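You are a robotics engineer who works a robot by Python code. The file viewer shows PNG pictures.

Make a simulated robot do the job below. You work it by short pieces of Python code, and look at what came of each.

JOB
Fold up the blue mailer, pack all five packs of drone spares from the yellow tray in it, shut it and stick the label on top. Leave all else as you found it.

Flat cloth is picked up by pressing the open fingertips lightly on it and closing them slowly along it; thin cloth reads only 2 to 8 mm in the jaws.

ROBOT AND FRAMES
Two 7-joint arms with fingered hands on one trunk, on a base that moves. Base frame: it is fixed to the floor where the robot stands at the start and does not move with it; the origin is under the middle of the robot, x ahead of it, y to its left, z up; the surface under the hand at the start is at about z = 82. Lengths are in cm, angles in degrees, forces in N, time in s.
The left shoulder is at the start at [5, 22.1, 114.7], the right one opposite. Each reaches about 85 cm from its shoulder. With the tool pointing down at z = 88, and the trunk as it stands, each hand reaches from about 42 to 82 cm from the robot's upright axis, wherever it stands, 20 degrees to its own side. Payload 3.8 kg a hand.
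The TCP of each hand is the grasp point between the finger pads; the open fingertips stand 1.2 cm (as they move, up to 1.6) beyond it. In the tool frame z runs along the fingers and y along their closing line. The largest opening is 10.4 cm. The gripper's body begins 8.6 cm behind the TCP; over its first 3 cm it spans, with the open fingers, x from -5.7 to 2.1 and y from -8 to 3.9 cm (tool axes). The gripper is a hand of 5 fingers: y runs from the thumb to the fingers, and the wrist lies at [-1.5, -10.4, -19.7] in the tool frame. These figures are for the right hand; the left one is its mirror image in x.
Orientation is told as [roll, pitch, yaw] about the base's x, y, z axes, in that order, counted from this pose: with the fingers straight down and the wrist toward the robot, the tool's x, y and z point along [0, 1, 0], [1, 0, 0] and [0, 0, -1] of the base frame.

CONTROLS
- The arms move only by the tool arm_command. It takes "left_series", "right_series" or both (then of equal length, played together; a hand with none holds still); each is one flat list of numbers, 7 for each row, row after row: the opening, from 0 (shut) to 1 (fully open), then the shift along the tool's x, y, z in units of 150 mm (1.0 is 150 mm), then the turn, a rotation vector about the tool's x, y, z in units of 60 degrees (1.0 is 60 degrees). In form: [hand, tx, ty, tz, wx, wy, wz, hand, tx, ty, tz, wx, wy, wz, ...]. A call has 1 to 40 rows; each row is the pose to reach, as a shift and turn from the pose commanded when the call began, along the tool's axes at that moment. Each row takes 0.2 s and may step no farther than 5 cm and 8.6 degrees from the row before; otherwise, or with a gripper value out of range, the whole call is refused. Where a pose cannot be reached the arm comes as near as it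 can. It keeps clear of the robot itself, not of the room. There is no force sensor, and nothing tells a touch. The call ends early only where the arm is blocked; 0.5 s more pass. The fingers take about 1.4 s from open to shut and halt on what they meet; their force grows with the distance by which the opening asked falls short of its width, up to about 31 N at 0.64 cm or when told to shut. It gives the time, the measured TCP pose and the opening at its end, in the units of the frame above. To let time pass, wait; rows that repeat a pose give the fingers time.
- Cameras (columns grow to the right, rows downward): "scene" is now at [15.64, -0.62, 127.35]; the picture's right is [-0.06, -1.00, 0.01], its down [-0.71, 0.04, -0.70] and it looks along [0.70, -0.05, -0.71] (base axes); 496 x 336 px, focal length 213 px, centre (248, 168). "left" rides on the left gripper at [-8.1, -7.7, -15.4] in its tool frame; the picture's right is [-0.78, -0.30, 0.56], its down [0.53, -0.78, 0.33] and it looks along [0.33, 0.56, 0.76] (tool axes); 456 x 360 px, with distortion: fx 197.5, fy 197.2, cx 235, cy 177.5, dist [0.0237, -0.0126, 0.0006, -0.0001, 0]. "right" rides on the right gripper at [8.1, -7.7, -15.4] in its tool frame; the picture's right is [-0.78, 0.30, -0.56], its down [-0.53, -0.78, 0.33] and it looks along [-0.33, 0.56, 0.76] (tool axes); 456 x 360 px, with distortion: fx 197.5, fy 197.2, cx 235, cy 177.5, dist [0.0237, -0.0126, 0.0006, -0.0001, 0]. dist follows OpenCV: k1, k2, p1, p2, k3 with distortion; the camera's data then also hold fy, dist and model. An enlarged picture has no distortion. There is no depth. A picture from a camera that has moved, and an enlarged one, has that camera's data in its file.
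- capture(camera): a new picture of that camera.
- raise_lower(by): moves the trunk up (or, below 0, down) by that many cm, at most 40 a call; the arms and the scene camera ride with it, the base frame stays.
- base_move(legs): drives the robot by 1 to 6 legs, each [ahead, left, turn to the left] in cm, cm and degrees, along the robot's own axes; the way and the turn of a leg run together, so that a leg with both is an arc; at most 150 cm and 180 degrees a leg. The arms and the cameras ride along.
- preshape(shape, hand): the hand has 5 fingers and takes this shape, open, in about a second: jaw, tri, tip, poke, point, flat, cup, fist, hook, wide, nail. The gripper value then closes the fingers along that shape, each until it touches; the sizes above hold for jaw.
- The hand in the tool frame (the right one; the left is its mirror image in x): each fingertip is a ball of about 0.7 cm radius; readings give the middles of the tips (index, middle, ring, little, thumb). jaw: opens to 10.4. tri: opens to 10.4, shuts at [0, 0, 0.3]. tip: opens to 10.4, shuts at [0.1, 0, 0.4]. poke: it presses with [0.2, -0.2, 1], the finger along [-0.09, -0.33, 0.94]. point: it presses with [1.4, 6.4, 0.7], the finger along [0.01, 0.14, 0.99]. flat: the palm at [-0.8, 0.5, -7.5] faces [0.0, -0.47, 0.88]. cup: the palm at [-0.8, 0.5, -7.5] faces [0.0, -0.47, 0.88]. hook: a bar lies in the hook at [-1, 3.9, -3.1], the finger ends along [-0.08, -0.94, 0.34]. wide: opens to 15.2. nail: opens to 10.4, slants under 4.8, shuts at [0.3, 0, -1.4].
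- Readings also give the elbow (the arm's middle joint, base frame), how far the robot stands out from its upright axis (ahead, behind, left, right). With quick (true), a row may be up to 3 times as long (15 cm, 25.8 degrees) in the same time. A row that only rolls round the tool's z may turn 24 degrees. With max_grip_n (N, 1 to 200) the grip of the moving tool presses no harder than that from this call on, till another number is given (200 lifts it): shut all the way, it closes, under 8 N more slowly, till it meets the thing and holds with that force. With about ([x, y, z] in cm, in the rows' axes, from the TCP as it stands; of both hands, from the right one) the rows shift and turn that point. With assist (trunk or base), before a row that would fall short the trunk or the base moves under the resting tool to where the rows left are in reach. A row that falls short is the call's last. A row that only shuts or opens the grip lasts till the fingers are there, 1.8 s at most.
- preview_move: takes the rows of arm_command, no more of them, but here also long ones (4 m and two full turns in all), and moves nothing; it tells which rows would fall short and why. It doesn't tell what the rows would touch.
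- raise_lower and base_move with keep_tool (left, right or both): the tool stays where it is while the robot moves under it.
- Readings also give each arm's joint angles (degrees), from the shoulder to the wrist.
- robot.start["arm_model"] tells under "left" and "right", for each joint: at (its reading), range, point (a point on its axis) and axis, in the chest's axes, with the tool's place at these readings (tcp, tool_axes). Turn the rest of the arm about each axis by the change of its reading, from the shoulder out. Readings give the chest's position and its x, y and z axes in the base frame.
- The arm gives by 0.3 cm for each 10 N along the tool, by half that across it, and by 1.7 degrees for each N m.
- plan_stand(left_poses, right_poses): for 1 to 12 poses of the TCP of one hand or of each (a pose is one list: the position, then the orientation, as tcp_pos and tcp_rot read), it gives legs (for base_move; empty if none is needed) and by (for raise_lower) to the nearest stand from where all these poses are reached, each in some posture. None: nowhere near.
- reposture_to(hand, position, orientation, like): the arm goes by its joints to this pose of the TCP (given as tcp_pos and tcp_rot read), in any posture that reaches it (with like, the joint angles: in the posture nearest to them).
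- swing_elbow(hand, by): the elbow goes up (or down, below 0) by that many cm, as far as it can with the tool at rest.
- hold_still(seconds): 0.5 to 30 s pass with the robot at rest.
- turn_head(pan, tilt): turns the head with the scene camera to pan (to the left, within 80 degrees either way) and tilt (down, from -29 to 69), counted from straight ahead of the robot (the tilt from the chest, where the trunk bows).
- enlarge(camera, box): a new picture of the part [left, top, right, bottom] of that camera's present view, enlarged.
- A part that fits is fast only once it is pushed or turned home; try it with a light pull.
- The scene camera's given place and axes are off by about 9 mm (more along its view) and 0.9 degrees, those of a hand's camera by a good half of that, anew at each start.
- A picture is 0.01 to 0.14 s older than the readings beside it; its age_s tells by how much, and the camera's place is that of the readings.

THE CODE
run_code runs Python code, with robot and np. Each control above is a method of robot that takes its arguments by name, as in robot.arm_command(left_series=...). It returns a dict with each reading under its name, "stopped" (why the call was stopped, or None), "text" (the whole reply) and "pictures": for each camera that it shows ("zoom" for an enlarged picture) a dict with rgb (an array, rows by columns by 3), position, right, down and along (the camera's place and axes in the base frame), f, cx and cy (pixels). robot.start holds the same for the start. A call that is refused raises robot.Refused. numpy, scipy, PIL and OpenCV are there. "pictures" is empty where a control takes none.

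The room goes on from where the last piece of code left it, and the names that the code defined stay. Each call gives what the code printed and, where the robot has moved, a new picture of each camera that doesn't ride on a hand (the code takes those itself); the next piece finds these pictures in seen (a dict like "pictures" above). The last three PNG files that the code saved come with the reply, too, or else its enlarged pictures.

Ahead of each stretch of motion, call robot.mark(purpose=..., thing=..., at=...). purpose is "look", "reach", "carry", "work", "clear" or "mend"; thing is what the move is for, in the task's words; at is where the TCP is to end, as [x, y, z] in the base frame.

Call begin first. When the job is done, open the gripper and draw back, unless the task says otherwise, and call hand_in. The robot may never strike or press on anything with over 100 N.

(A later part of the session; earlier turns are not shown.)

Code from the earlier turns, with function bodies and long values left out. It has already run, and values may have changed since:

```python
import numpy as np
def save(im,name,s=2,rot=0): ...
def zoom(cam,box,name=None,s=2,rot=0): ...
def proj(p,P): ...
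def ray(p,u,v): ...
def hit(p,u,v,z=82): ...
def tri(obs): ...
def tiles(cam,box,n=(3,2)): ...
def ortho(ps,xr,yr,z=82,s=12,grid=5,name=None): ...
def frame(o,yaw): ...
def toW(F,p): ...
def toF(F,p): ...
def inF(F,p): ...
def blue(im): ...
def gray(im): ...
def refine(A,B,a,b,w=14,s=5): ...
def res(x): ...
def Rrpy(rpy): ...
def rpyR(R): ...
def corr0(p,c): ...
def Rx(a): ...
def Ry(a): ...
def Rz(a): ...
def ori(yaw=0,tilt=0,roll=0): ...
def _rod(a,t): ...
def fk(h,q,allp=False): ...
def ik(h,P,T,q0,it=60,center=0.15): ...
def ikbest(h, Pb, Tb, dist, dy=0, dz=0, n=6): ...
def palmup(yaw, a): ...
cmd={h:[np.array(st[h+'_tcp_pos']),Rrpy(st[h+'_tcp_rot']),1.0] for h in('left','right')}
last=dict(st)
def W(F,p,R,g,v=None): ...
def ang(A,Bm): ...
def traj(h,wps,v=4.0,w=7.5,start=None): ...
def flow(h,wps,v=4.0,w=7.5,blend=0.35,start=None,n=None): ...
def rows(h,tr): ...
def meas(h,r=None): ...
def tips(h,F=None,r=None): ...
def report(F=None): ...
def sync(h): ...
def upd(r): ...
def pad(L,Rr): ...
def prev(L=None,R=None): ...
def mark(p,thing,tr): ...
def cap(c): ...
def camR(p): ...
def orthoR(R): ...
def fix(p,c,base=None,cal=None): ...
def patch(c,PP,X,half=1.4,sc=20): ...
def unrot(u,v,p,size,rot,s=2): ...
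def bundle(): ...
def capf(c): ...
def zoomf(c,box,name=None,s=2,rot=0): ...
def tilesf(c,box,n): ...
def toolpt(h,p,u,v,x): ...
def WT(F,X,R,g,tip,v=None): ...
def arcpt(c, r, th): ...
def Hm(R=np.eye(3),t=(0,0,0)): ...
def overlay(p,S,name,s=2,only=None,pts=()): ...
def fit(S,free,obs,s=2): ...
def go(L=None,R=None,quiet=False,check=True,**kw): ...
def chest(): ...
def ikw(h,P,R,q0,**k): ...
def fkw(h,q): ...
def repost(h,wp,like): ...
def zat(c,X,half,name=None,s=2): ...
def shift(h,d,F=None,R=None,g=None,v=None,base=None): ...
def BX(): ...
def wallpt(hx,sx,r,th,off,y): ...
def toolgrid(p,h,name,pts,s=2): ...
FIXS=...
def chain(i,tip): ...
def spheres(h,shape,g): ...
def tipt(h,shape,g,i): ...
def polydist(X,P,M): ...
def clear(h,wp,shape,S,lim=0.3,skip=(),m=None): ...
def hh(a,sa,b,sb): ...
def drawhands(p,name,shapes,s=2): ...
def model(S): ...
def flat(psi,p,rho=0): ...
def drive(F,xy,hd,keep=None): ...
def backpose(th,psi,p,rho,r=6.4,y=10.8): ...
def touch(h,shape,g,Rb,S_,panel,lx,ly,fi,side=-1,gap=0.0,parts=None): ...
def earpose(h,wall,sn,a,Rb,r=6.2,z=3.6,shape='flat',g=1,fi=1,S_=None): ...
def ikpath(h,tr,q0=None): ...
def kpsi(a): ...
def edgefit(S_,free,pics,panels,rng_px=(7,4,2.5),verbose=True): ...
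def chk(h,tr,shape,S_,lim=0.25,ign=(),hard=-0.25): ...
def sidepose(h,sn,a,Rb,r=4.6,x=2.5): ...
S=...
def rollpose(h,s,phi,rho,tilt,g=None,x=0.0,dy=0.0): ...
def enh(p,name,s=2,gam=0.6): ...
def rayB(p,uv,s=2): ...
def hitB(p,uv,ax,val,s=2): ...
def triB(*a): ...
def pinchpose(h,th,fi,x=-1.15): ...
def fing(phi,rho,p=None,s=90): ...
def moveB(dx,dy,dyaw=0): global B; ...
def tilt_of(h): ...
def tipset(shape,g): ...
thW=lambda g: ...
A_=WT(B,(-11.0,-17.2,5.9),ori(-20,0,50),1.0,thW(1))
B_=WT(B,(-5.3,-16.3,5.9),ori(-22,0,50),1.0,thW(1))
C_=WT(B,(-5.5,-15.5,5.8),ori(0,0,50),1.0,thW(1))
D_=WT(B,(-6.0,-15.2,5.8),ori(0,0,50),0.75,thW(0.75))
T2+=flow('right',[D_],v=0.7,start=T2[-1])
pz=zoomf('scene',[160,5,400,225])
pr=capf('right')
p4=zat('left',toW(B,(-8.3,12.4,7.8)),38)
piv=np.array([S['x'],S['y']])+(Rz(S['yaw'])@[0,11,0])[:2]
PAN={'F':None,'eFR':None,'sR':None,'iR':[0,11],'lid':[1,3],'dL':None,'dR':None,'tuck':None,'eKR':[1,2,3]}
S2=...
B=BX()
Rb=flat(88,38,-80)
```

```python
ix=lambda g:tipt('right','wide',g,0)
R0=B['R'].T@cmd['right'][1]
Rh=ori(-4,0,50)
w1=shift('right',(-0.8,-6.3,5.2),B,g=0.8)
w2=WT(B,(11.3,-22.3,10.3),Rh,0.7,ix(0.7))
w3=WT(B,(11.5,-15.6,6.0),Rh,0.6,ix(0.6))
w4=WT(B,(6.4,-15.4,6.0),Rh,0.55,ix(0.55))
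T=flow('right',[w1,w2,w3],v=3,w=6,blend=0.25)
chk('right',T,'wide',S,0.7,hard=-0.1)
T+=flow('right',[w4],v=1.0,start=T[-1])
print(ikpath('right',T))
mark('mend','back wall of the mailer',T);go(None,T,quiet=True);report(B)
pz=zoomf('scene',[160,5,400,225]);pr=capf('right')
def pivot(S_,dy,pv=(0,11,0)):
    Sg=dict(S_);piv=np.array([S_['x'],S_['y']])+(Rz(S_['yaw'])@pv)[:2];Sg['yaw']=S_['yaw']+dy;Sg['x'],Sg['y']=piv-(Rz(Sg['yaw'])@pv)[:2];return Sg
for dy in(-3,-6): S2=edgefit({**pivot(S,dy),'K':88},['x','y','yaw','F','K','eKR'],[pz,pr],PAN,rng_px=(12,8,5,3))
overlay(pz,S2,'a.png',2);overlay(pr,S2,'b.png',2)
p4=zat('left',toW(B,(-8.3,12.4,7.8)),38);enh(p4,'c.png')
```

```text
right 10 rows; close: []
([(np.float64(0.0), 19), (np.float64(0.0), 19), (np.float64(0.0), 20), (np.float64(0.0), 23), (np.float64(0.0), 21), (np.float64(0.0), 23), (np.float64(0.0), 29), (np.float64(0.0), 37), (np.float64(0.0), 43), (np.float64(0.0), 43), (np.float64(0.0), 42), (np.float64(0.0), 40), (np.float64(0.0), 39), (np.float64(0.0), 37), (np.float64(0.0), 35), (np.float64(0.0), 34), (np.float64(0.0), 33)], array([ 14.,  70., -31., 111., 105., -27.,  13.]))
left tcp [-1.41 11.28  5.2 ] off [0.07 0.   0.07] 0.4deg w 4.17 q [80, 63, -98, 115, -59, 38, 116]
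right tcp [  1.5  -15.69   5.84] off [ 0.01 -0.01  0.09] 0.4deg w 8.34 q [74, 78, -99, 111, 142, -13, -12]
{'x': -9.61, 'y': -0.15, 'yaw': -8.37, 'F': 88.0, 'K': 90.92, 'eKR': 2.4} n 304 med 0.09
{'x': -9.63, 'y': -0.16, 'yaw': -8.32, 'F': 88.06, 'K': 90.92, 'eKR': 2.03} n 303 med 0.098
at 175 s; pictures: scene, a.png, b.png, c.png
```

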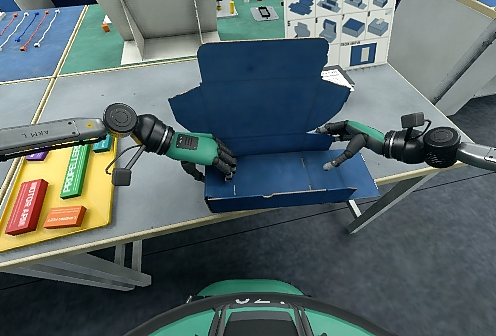

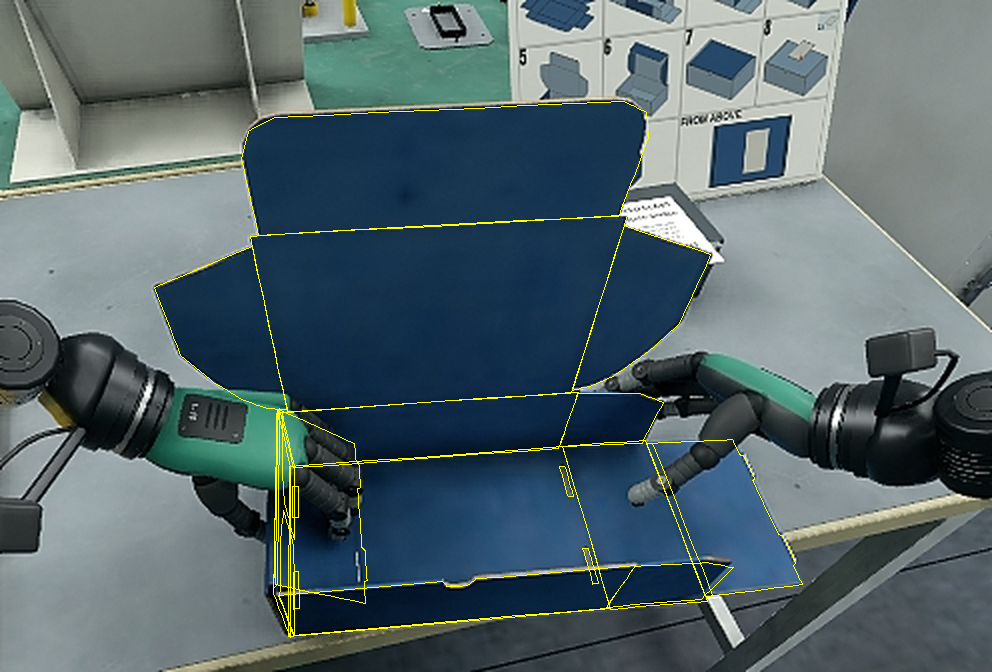

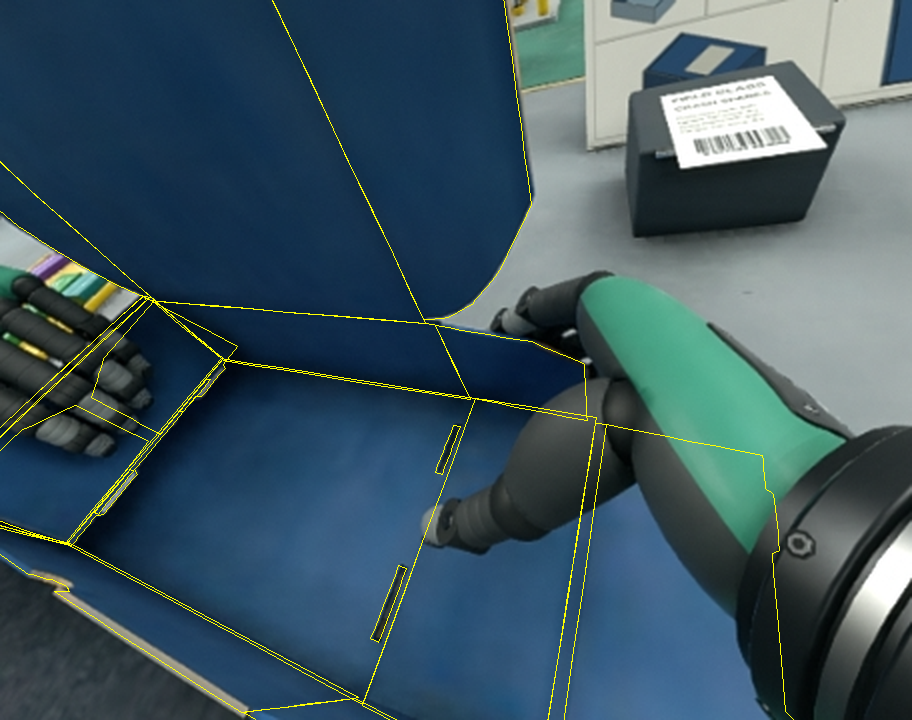

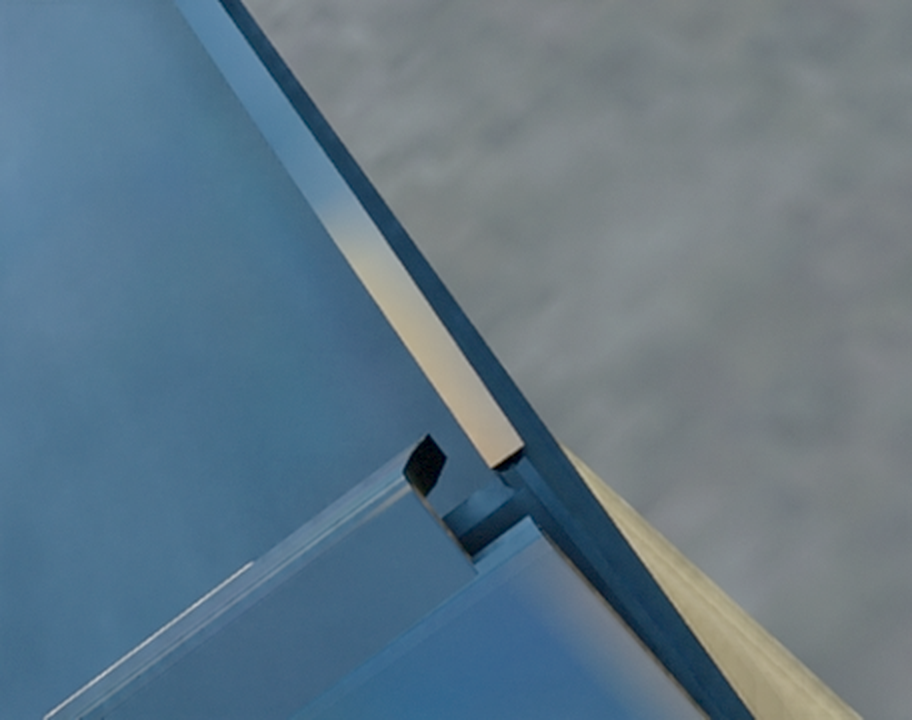

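```python
S.update(S2);B=BX();print(tips('left',B).round(2))
wl=[pinchpose('left',(13.55,3.8),fing(146,5.3,50),x=-0.9),pinchpose('left',(13.55,3.45),fing(160,5.2,68),x=-0.9)]
L=flow('left',wl,v=0.5,w=3);print(len(L))
mark('work','left inner wall of the mailer',L);go(L,None,quiet=True);report(B);print(tips('left',B).round(2),wl[-1][2]*10.4)
p4=zat('left',toW(B,(-8.3,12.4,7.8)),38);enh(p4,'a.png')
p3=zat('scene',toW(B,(-8,11,6)),30);enh(p3,'b.png')
p1=zat('right',toW(B,(0,10,3)),70);enh(p1,'c.png')
```

```text
[[-2.27  8.3   5.52]
 [-0.55  8.11  5.5 ]
 [ 1.17  8.16  5.81]
 [ 2.66  8.21  7.1 ]
 [-1.26 13.85  4.12]]
6
left tcp [-0.82 11.54  3.83] off [ 0.08 -0.02 -0.04] 0.3deg w 1.91 q [87, 60, -104, 117, -76, 38, 137]
right tcp [  3.77 -15.72   5.91] off [-0.11 -0.16  0.16] 0.4deg w 8.4 q [74, 78, -99, 111, 142, -13, -12]
[[-1.45 10.18  3.67]
 [ 0.32 10.04  3.62]
 [ 2.02  9.89  3.7 ]
 [ 3.5  10.1   5.19]
 [-0.78 12.53  3.67]] 2.417979086723012
at 176 s; pictures: scene, a.png, b.png, c.png
```

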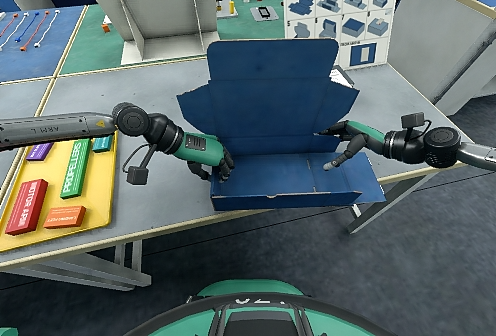

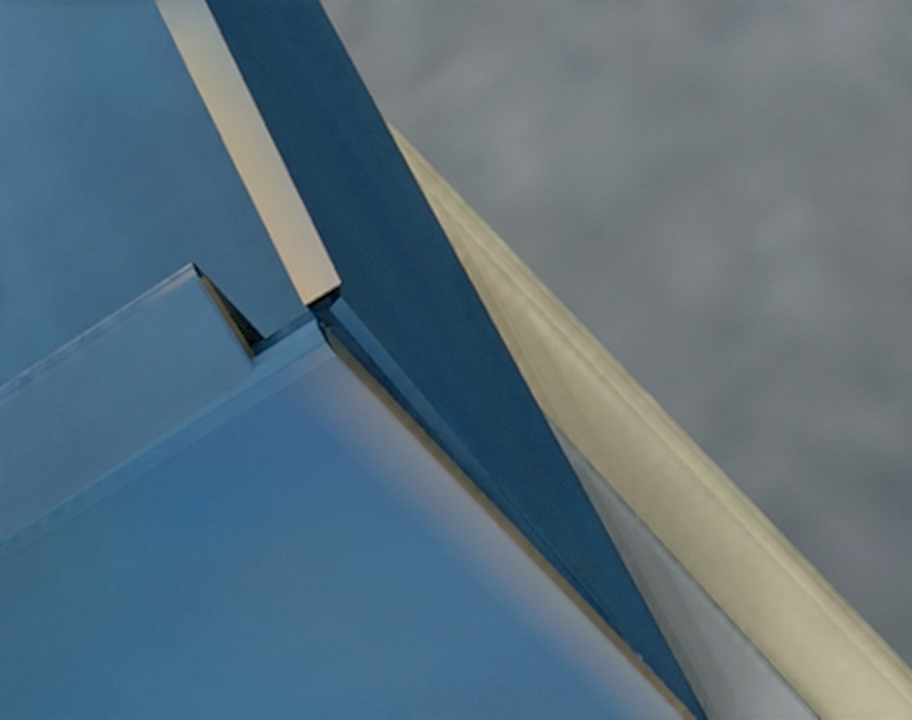

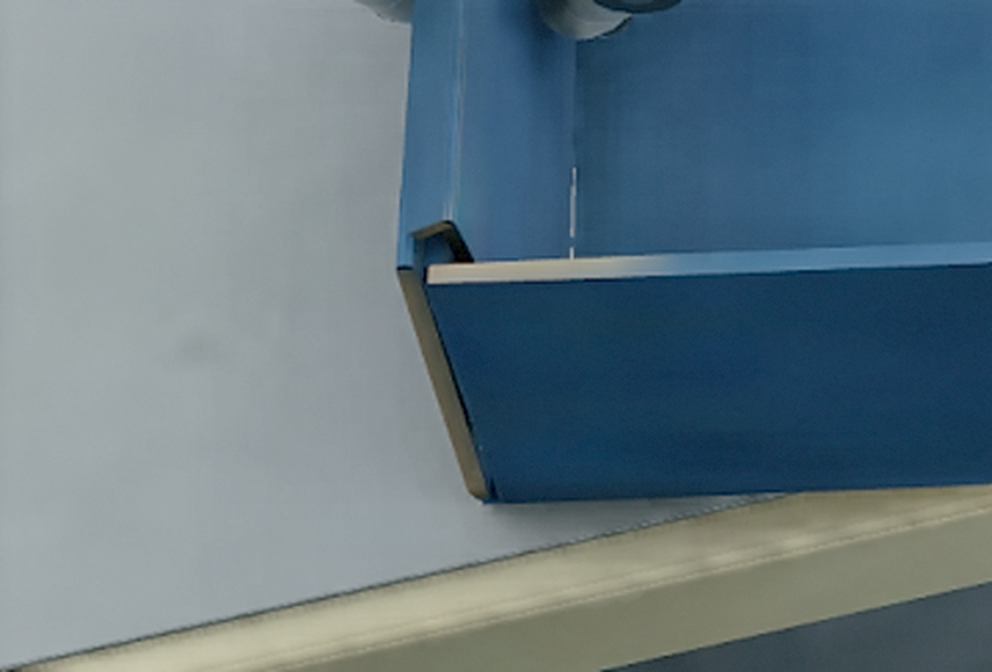

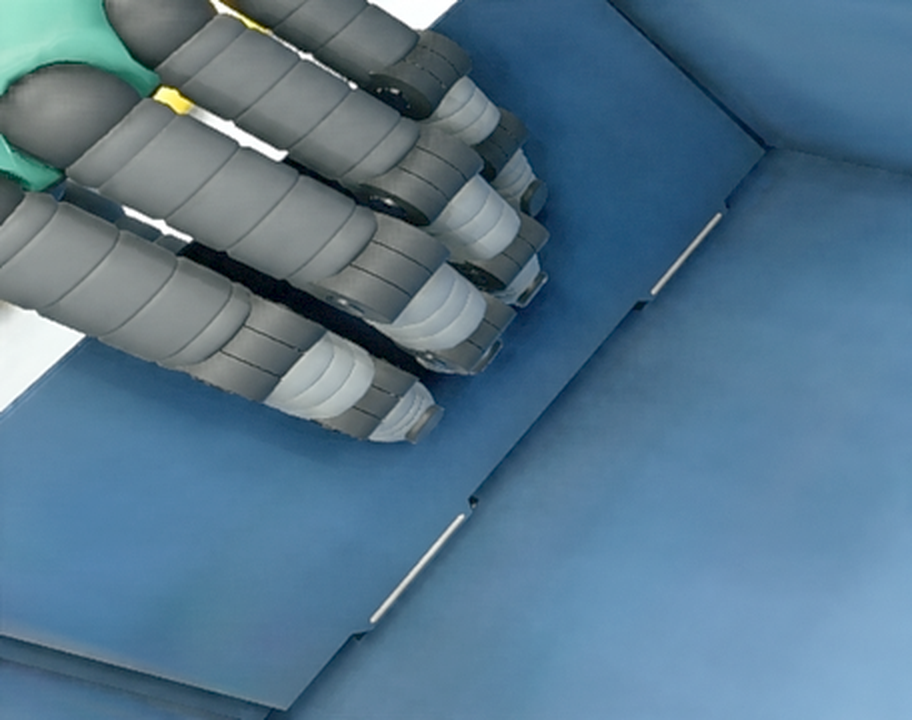

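```python
moveB(0,-1.0)
p0=zat('right',toW(B,(-4.3,12,0.4)),20);enh(p0,'a.png',1.5)
t=tips('left',B);print(t.round(2))
w=shift('left',(0,-0.25,-0.6),B,g=0.0)
L=[(cmd['left'][0]+B['R']@np.array([0,-0.2,0]),cmd['left'][1],0.0)]*2+traj('left',[w],v=0.35)
mark('work','left inner wall of the mailer',L);go(L,None,quiet=True);report(B);print(tips('left',B).round(2))
p1=zat('right',toW(B,(-4.3,12,0.4)),20);enh(p1,'b.png',1.5)
p3=zat('scene',toW(B,(-8,11,6)),30);enh(p3,'c.png')
```

```text
[[-1.45 11.18  3.67]
 [ 0.32 11.04  3.62]
 [ 2.02 10.89  3.7 ]
 [ 3.5  11.1   5.19]
 [-0.78 13.53  3.67]]
left tcp [-0.87 12.4   3.58] off [0.03 0.08 0.31] 0.8deg w 1.22 q [86, 60, -104, 116, -76, 37, 137]
right tcp [  3.77 -14.67   5.79] off [-0.11 -0.11  0.04] 0.4deg w 8.4 q [74, 78, -99, 111, 142, -13, -12]
[[-1.44 11.32  3.46]
 [ 0.25 11.2   3.31]
 [ 1.86 11.12  3.67]
 [ 3.34 11.15  4.95]
 [-0.94 13.14  3.5 ]]
at 178 s; pictures: scene, a.png, b.png, c.png
```

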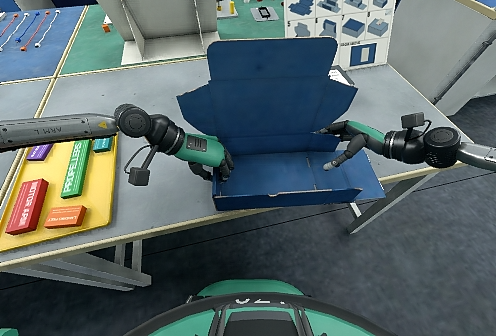

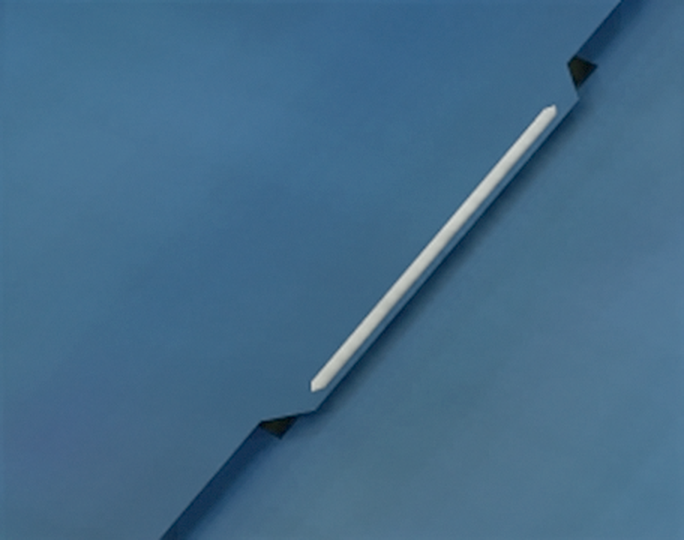

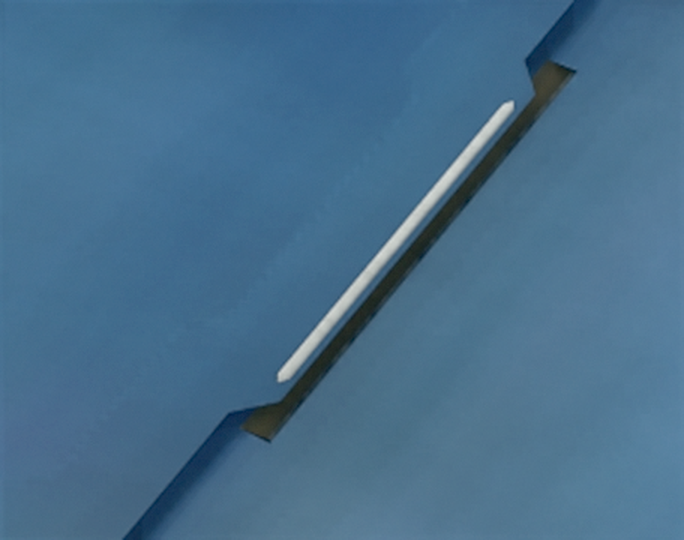

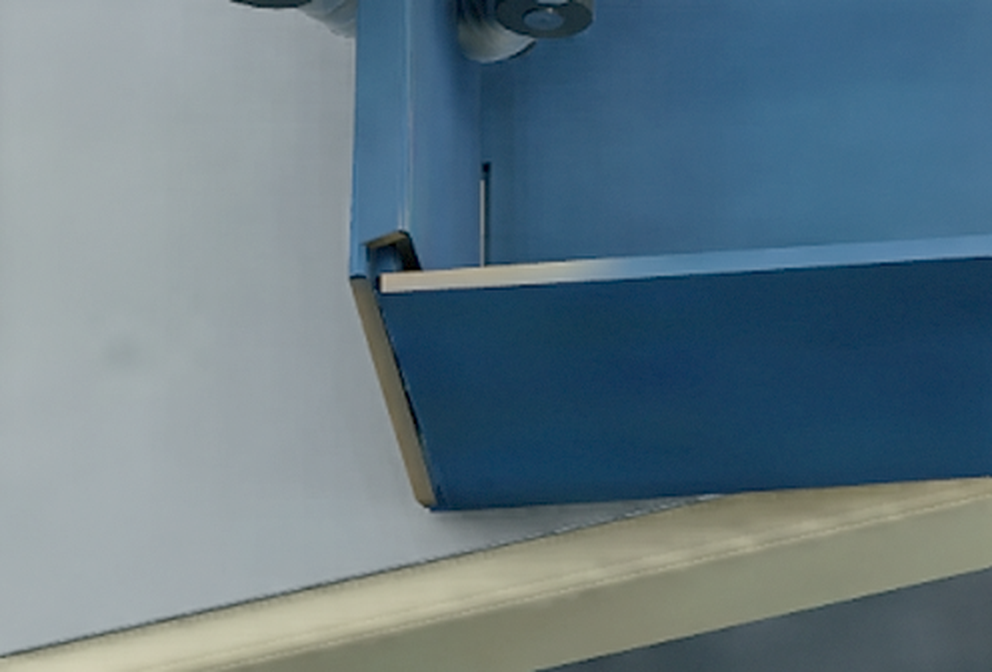

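```python
p4=zat('left',toW(B,(-8.0,12.0,8)),38);enh(p4,'a.png')
p3=zat('scene',toW(B,(-6,11.6,4.5)),15);enh(p3,'b.png',2)
p1=zat('right',toW(B,(4.3,12,0.4)),25);enh(p1,'c.png',2)
print(toF(B,p1['position']),toF(B,p3['position']),toF(B,p4['position']))
```

```text
[ -4.43300785 -21.38262394  22.23924319] [-28.05337756   6.98110018  48.01994256] [-9.32266259 21.18003653 18.41233562]
at 178 s; pictures: a.png, b.png, c.png
```

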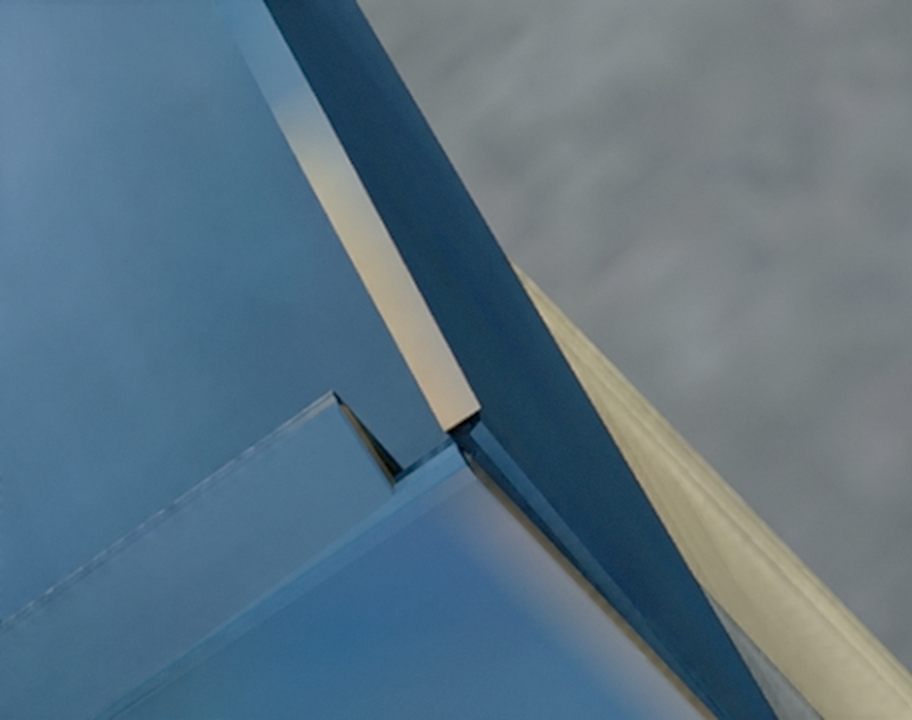

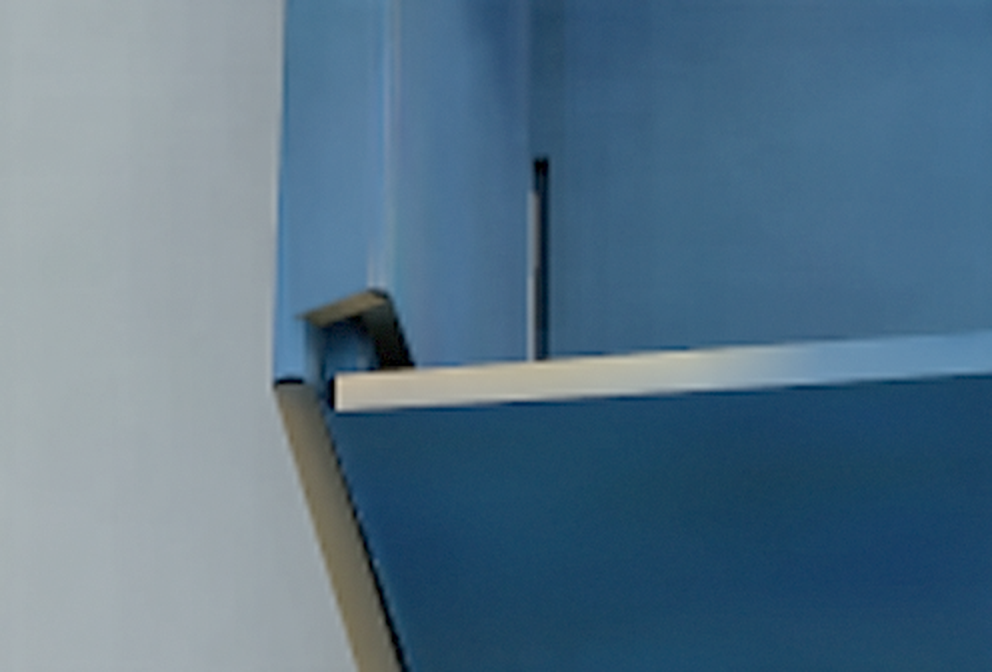

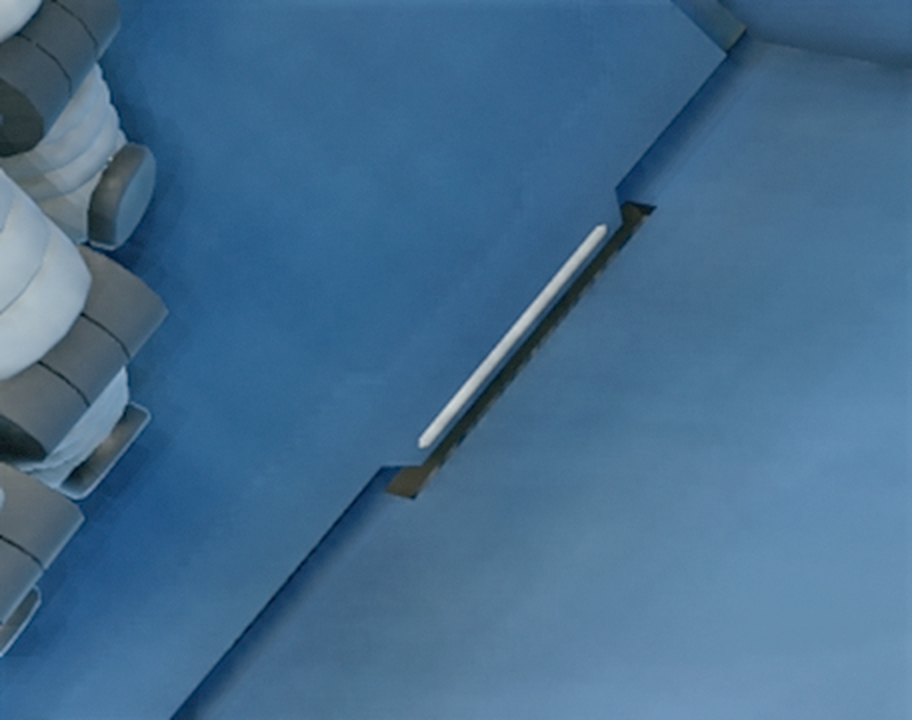

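```python
a=triB((p3,(297,317)),(p4,(393,490)));b=triB((p3,(372,290)),(p4,(334,400)));print(a,b,np.degrees(np.arctan2(a[0][1]-b[0][1],b[0][2]-a[0][2])))
print(triB((p3,(274,381)),(p4,(474,472))))
# rear tab and slot from the right camera
sl=[hitB(p1,uv,2,0.2) for uv in((415,497),(388,490),(655,208),(622,203))];print(sl)
for yy in(0.1,0.2,0.3): print(yy,[hitB(p1,uv,1,sl[0][1]+yy) for uv in((420,465),(622,225),(382,466),(617,188),(422,443),(603,228))])
print(hitB(p3,(550,158),2,0.2),hitB(p3,(531,158),2,0.2),hitB(p3,(535,190),2,0.35),hitB(p3,(527,100),2,0.6))
```

```text
(array([-7.4 , 12.52,  8.07]), array([0.05, 0.05])) (array([-7.4 , 11.99,  8.39]), array([0.06, 0.06])) 58.877529803207956
(array([-7.82, 12.68,  7.99]), array([0.04, 0.04]))
[array([ 3.05, 11.54,  0.2 ]), array([ 3.06, 11.93,  0.2 ]), array([ 6.39, 11.46,  0.2 ]), array([ 6.38, 11.93,  0.2 ])]
0.1 [array([ 3.32, 11.64,  0.3 ]), array([ 6.13, 11.64,  0.24]), array([ 3.13, 11.64,  0.59]), array([ 6.37, 11.64,  0.53]), array([ 3.48, 11.64,  0.43]), array([ 5.99, 11.64,  0.38])]
0.2 [array([ 3.34, 11.74,  0.24]), array([ 6.16, 11.74,  0.18]), array([ 3.15, 11.74,  0.53]), array([ 6.4 , 11.74,  0.47]), array([ 3.51, 11.74,  0.36]), array([ 6.03, 11.74,  0.31])]
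0.3 [array([ 3.37, 11.84,  0.17]), array([ 6.19, 11.84,  0.11]), array([ 3.17, 11.84,  0.46]), array([ 6.43, 11.84,  0.4 ]), array([ 3.53, 11.84,  0.3 ]), array([ 6.06, 11.84,  0.25])]
[-2.17 11.63  0.2 ] [-2.16 11.78  0.2 ] [-2.53 11.74  0.35] [-1.86 11.77  0.6 ]
at 178 s; pictures: none, as the robot has not moved
```

```python
L=traj('left',[shift('left',(0,0.05,-0.9),B,g=0.0)],v=0.3)
mark('work','left inner wall of the mailer',L);go(L,None,quiet=True);report(B);print(tips('left',B).round(2))
p4=zat('left',toW(B,(-8.0,12.0,8)),38);enh(p4,'a.png')
p3=zat('scene',toW(B,(-6,11.6,4.5)),15);enh(p3,'b.png',1.5)
p1=zat('right',toW(B,(4.3,12,0.4)),25);enh(p1,'c.png',2)
```

```text
left tcp [-0.93 12.44  3.45] off [-0.03  0.08  1.08] 1.1deg w 1.27 q [86, 60, -104, 116, -76, 37, 136]
right tcp [  3.6  -14.54   5.82] off [-0.28  0.02  0.07] 0.4deg w 8.32 q [74, 78, -99, 111, 142, -13, -12]
[[-1.5  11.36  3.33]
 [ 0.16 11.36  3.36]
 [ 1.79 11.17  3.56]
 [ 3.28 11.27  4.89]
 [-1.01 13.19  3.37]]
at 179 s; pictures: scene, a.png, b.png, c.png
```

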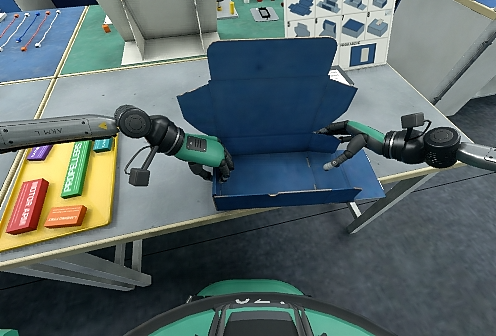

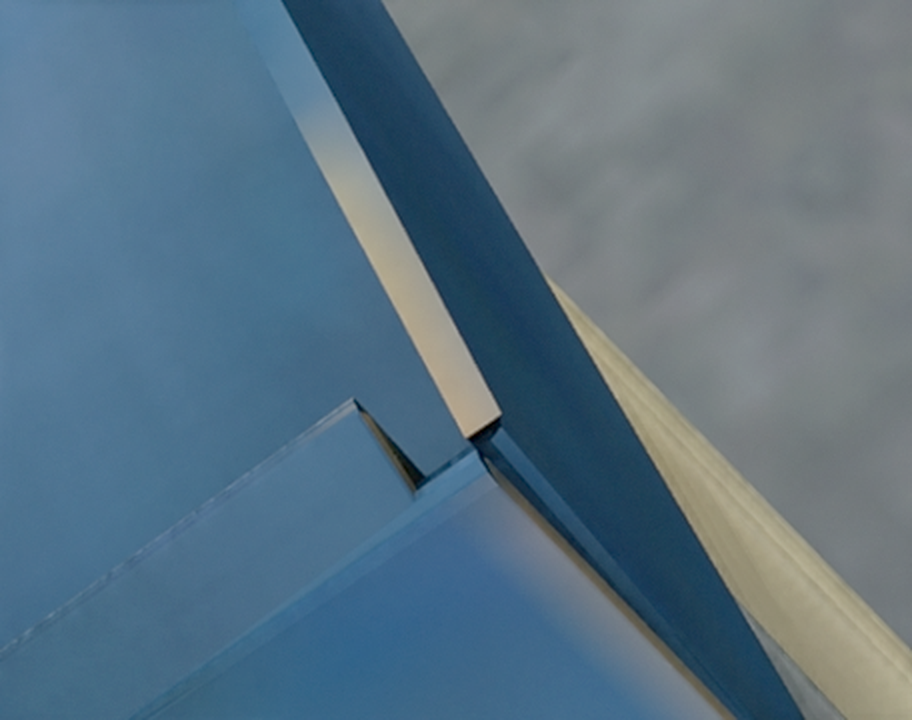

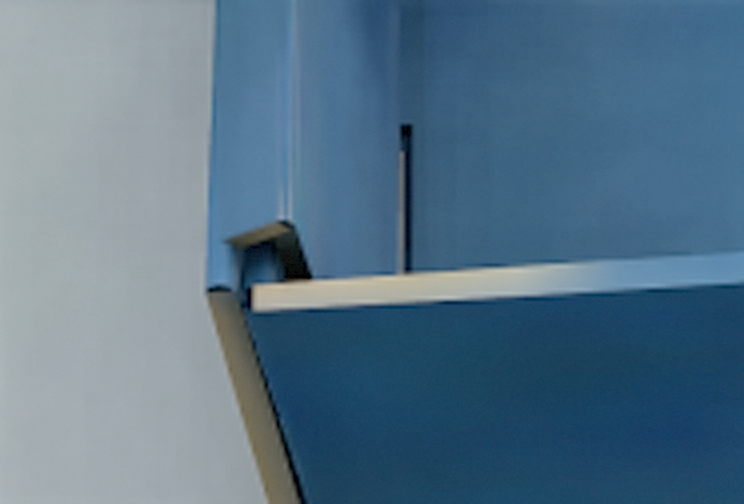

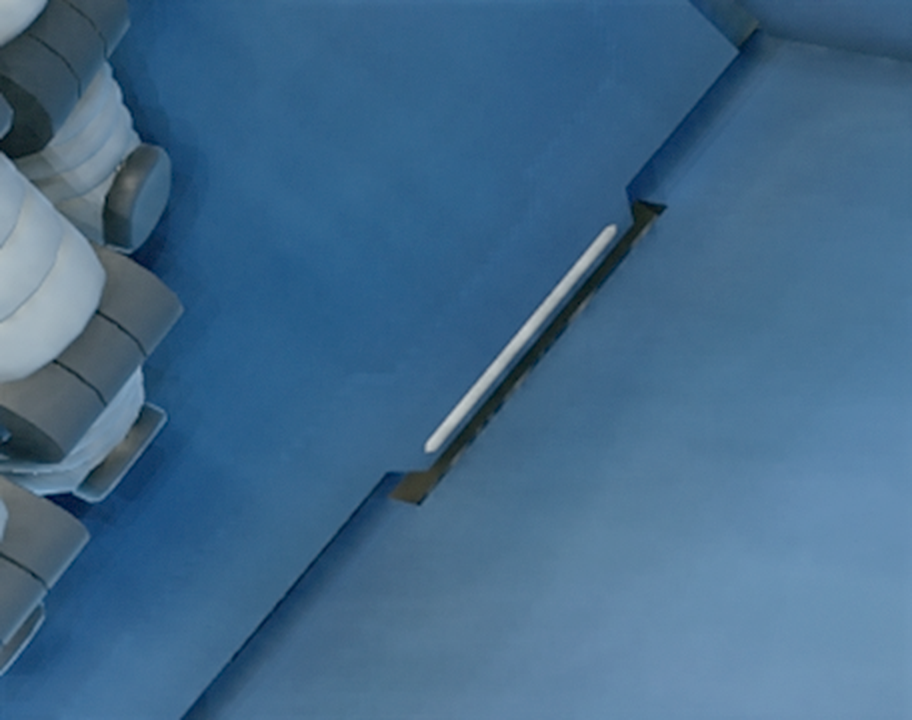

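```python
w=shift('left',(0,-0.35,1.2),B,g=0.0)
L=traj('left',[w],v=0.6)+[(w[0],w[1],0.3)]*3
mark('work','left inner wall of the mailer',L);go(L,None,quiet=True);report(B);print(tips('left',B).round(2))
p4=zat('left',toW(B,(-8.0,12.0,8)),38);enh(p4,'a.png')
p3=zat('scene',toW(B,(-6,11.6,4.5)),15);enh(p3,'b.png',1.5)
p1=zat('right',toW(B,(0,12,2)),60);enh(p1,'c.png',2)
```

```text
left tcp [-0.94 12.03  3.53] off [-0.04  0.01 -0.04] 0.1deg w 3.32 q [86, 59, -104, 117, -77, 37, 138]
right tcp [  3.77 -14.67   5.81] off [-0.11 -0.11  0.06] 0.2deg w 8.31 q [74, 78, -99, 111, 142, -13, -12]
[[-1.5   9.85  3.28]
 [ 0.14  9.82  3.36]
 [ 1.82  9.61  3.69]
 [ 3.26  9.63  4.91]
 [-0.91 14.42  3.12]]
at 182 s; pictures: scene, a.png, b.png, c.png
```

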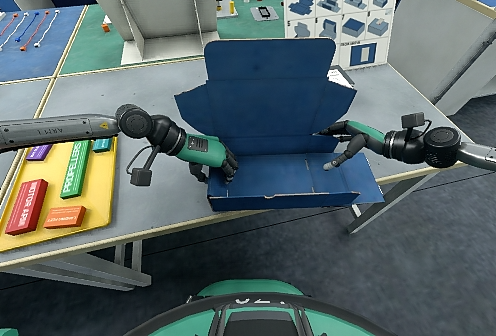

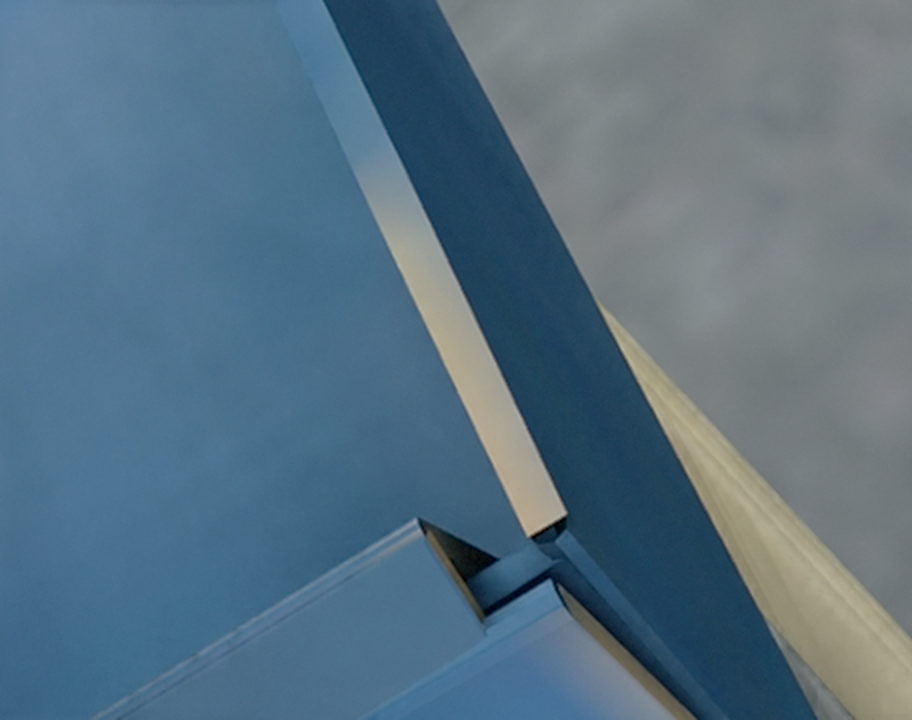

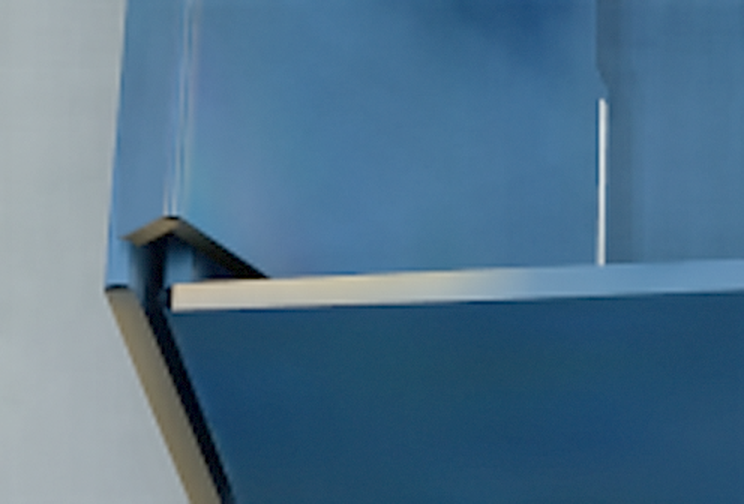

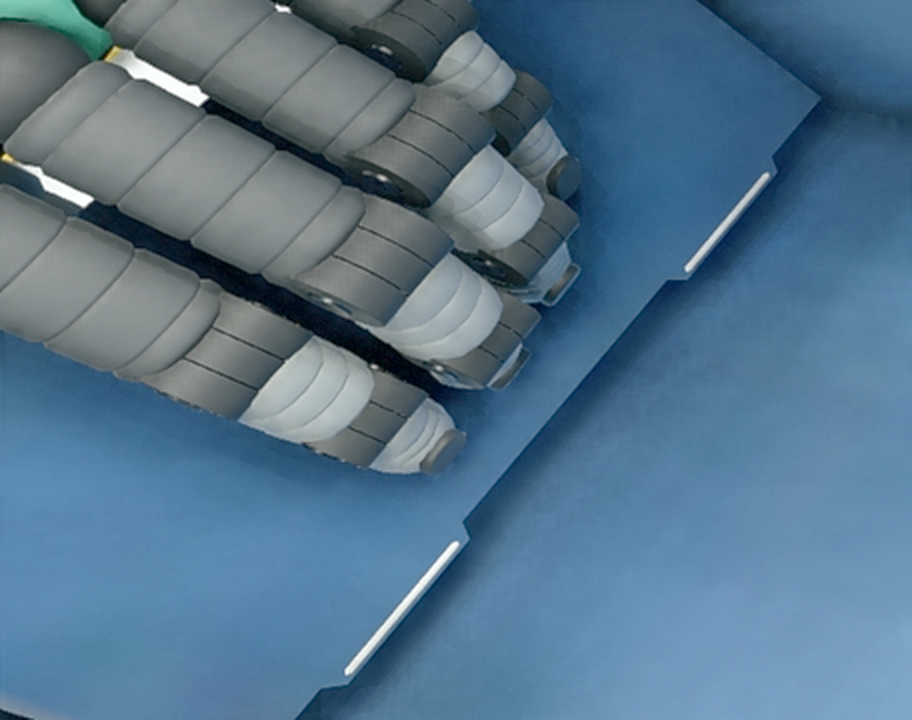

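```python
pz=zoomf('scene',[160,5,400,225]);pr=capf('right')
S2=edgefit({**S,'F':88,'K':91},['x','y','yaw','F','K','eKR'],[pz,pr],PAN,rng_px=(10,6,3))
S.update(S2);B=BX();S.update(pL=60,iL=120);print(tips('left',B).round(2))
wl=pinchpose('left',(13.5,3.0),(11.4,3.0),x=0.0)
res=[]
for yaw in(20,30,40,50,60):
  for tilt in(10,20,30):
    for roll in(0,15,30):
      for xx in(-6.3,):
        w=WT(B,(xx,12.25,9.2),ori(yaw,tilt,roll),0.06,tipt('right','jaw',0.06,4))
        c=[k for k in clear('right',w,'jaw',S,0.6) if k[1]!='thumbT']
        q,e,mg,_=ikw('right',w[0],w[1],np.array(last['right_joint angles']),it=60,center=0.05)
        res.append((hh(wl,'jaw',w,'jaw'),yaw,tilt,roll,c[:1],round(e,1),round(mg)))
for r_ in sorted(res,key=lambda r:-r[0][0])[:30]:print(r_)
overlay(pz,S,'a.png',2)
```

```text
{'x': -9.91, 'y': -0.85, 'yaw': -11.1, 'F': 87.29, 'K': 90.3, 'eKR': 0.14} n 299 med 0.116
[[-1.79  9.5   3.28]
 [-0.15  9.55  3.36]
 [ 1.54  9.42  3.69]
 [ 2.98  9.51  4.91]
 [-1.42 14.09  3.12]]
((0.4, 'palm', 'ring2'), 20, 30, 0, [(0.5, 'thumb2', 'iL-')], np.float64(0.0), 10)
((0.3, 'index0', 'ring2'), 20, 30, 15, [(0.5, 'thumb2', 'iL-')], np.float64(0.0), 8)
((0.2, 'palm', 'ring2'), 30, 30, 0, [(0.5, 'thumb2', 'iL-')], np.float64(0.0), 2)
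((0.0, 'palm', 'ring2'), 40, 30, 0, [], np.float64(4.2), 0)
((-0.1, 'palm', 'ring2'), 20, 20, 0, [], np.float64(0.0), 6)
((-0.1, 'palm', 'middle1'), 20, 30, 30, [(0.5, 'thumb2', 'iL-')], np.float64(0.0), 7)
((-0.2, 'palm', 'ring2'), 30, 30, 15, [(0.6, 'thumb2', 'iL-')], np.float64(1.3), 0)
((-0.3, 'palm', 'ring2'), 30, 20, 0, [], np.float64(4.5), 0)
((-0.4, 'palm', 'middle1'), 20, 20, 15, [(0.5, 'middleT', 'iL-')], np.float64(3.4), 0)
((-0.4, 'palm', 'middle1'), 30, 30, 30, [(0.4, 'middleT', 'iL-')], np.float64(0.0), 2)
((-0.4, 'palm', 'ring1'), 40, 20, 0, [], np.float64(16.7), 0)
((-0.4, 'palm', 'littleT'), 50, 30, 0, [], np.float64(2.0), 0)
((-0.5, 'palm', 'ring2'), 40, 30, 15, [], np.float64(1.8), 0)
((-0.6, 'palm', 'little2'), 60, 30, 0, [], np.float64(0.0), 7)
((-0.7, 'palm', 'middle1'), 20, 10, 0, [(0.4, 'middleT', 'iL-')], np.float64(21.2), 0)
((-0.8, 'palm', 'middle1'), 20, 20, 30, [(0.2, 'middleT', 'iL-')], np.float64(8.4), 0)
((-0.8, 'palm', 'ring1'), 30, 20, 15, [(0.4, 'middleT', 'iL+')], np.float64(14.8), 0)
((-0.8, 'palm', 'little2'), 50, 20, 0, [], np.float64(3.8), 0)
((-0.8, 'index0', 'little2'), 50, 30, 15, [], np.float64(0.0), 5)
((-0.8, 'palm', 'little2'), 60, 20, 0, [], np.float64(0.0), 3)
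((-0.9, 'palm', 'ring1'), 30, 10, 0, [(0.4, 'middleT', 'iL+')], np.float64(14.2), 0)
((-1.0, 'palm', 'ring1'), 40, 10, 0, [(0.5, 'middleT', 'iL+')], np.float64(0.0), 13)
((-1.0, 'palm', 'ring1'), 40, 20, 15, [(0.5, 'middleT', 'iL+')], np.float64(3.3), 0)
((-1.0, 'palm', 'ring1'), 40, 30, 30, [(0.4, 'middleT', 'iL+')], np.float64(0.0), 6)
((-1.0, 'palm', 'little2'), 50, 10, 0, [], np.float64(0.0), 14)
((-1.1, 'index0', 'ring1'), 30, 20, 30, [(0.1, 'middleT', 'iL-')], np.float64(3.5), 0)
((-1.3, 'palm', 'middle1'), 20, 10, 15, [(0.1, 'middleT', 'iL-')], np.float64(12.9), 0)
((-1.3, 'palm', 'little2'), 60, 10, 0, [], np.float64(0.0), 16)
((-1.4, 'palm', 'ring1'), 30, 10, 15, [(0.1, 'middleT', 'iL+')], np.float64(3.9), 0)
((-1.4, 'palm', 'little2'), 50, 20, 15, [(0.5, 'ringT', 'iL-')], np.float64(0.0), 3)
at 182 s; pictures: a.png
```

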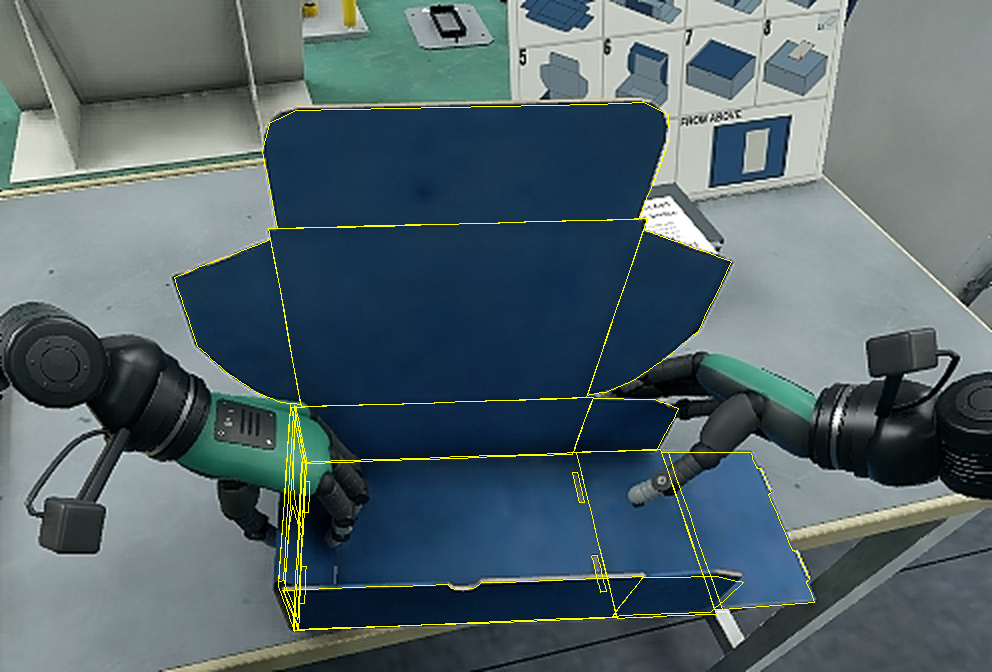

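```python
print([f for f in FIXS if f[0]=='palm'])
gq=0.17
w=W(B,(0.6,12.2,2.45),ori(-90,0,24),gq)
print(toF(B,w[0]+np.array([tipt('left','jaw',gq,i) for i in range(5)])@w[1].T).round(2))
print([c for c in clear('left',w,'jaw',S,1.5)])
L=flow('left',[w],v=0.6,w=4);print(len(L),ikpath('left',L)[1])
mark('mend','left inner wall of the mailer',L);go(L,None,quiet=True);report(B);print(tips('left',B).round(2))
p4=zat('left',toW(B,(-4.0,12.4,8.4)),60);enh(p4,'a.png')
p3=zat('scene',toW(B,(-4,12,6.5)),35);enh(p3,'b.png',2)
p1=zat('right',toW(B,(-2,12,5)),60);enh(p1,'c.png',2)
```

```text
[('palm', (0.5, -3.6, -11.6), 1.55), ('palm', (0.5, -1.4, -10.5), 1.55), ('palm', (0.5, 0.8, -9.4), 1.55), ('palm', (0.5, 2.2, -8.7), 1.55), ('palm', (-1.7, -3.6, -11.6), 1.55), ('palm', (-1.7, -1.4, -10.5), 1.55), ('palm', (-1.7, 0.8, -9.4), 1.55), ('palm', (-1.7, 2.2, -8.7), 1.55), ('palm', (-3.9, -3.6, -11.6), 1.55), ('palm', (-3.9, -1.4, -10.5), 1.55), ('palm', (-3.9, 0.8, -9.4), 1.55), ('palm', (-3.9, 2.2, -8.7), 1.55)]
[[ 0.21 10.62  1.86]
 [ 1.77 10.62  2.53]
 [ 3.08 10.52  3.56]
 [ 3.92 10.4   5.37]
 [ 0.72 13.88  2.19]]
[(0.3, 'thumbT', 'sL-'), (0.7, 'thumbT', 'eKL-'), (0.8, 'indexT', 'iL-'), (0.8, 'middleT', 'iL-'), (0.8, 'thumbT', 'iL+'), (0.9, 'ringT', 'iL-'), (0.9, 'thumb2', 'sL-'), (1.0, 'indexT', 'base+'), (1.0, 'indexT', 'eKL+'), (1.0, 'littleT', 'iL-'), (1.0, 'middleT', 'eKL+'), (1.0, 'palm', 'iL-'), (1.0, 'palm', 'pL-'), (1.0, 'thumb0', 'pL-'), (1.0, 'thumb0', 'sL-'), (1.1, 'indexT', 'eFL+'), (1.1, 'ringT', 'eKL+'), (1.1, 'thumbT', 'eFL-'), (1.2, 'indexT', 'table'), (1.2, 'littleT', 'eKL+'), (1.2, 'thumb2', 'eKL-'), (1.3, 'index2', 'iL-'), (1.3, 'indexT', 'sL+'), (1.3, 'little2', 'iL-'), (1.3, 'middleT', 'sL+'), (1.4, 'little2', 'eKL+'), (1.4, 'ringT', 'sL+'), (1.4, 'thumb0',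 'iL+'), (1.4, 'thumb2', 'eFL-'), (1.4, 'thumb2', 'iL+'), (1.5, 'palm', 'sL+')]
8 [  39.   59.  -59.  126. -123.   46.  144.]
left tcp [ 0.56 12.12  2.26] off [-0.04 -0.08 -0.19] 0.2deg w 1.92 q [85, 62, -108, 126, -124, 29, 161]
right tcp [  4.67 -14.74   5.8 ] off [-0.11 -0.12  0.05] 0.2deg w 8.31 q [74, 78, -99, 111, 142, -13, -12]
[[ 0.18 10.43  1.59]
 [ 1.76 10.52  2.4 ]
 [ 3.05 10.52  3.39]
 [ 3.92 10.34  5.08]
 [ 0.64 13.88  1.99]]
at 184 s; pictures: scene, a.png, b.png, c.png
```

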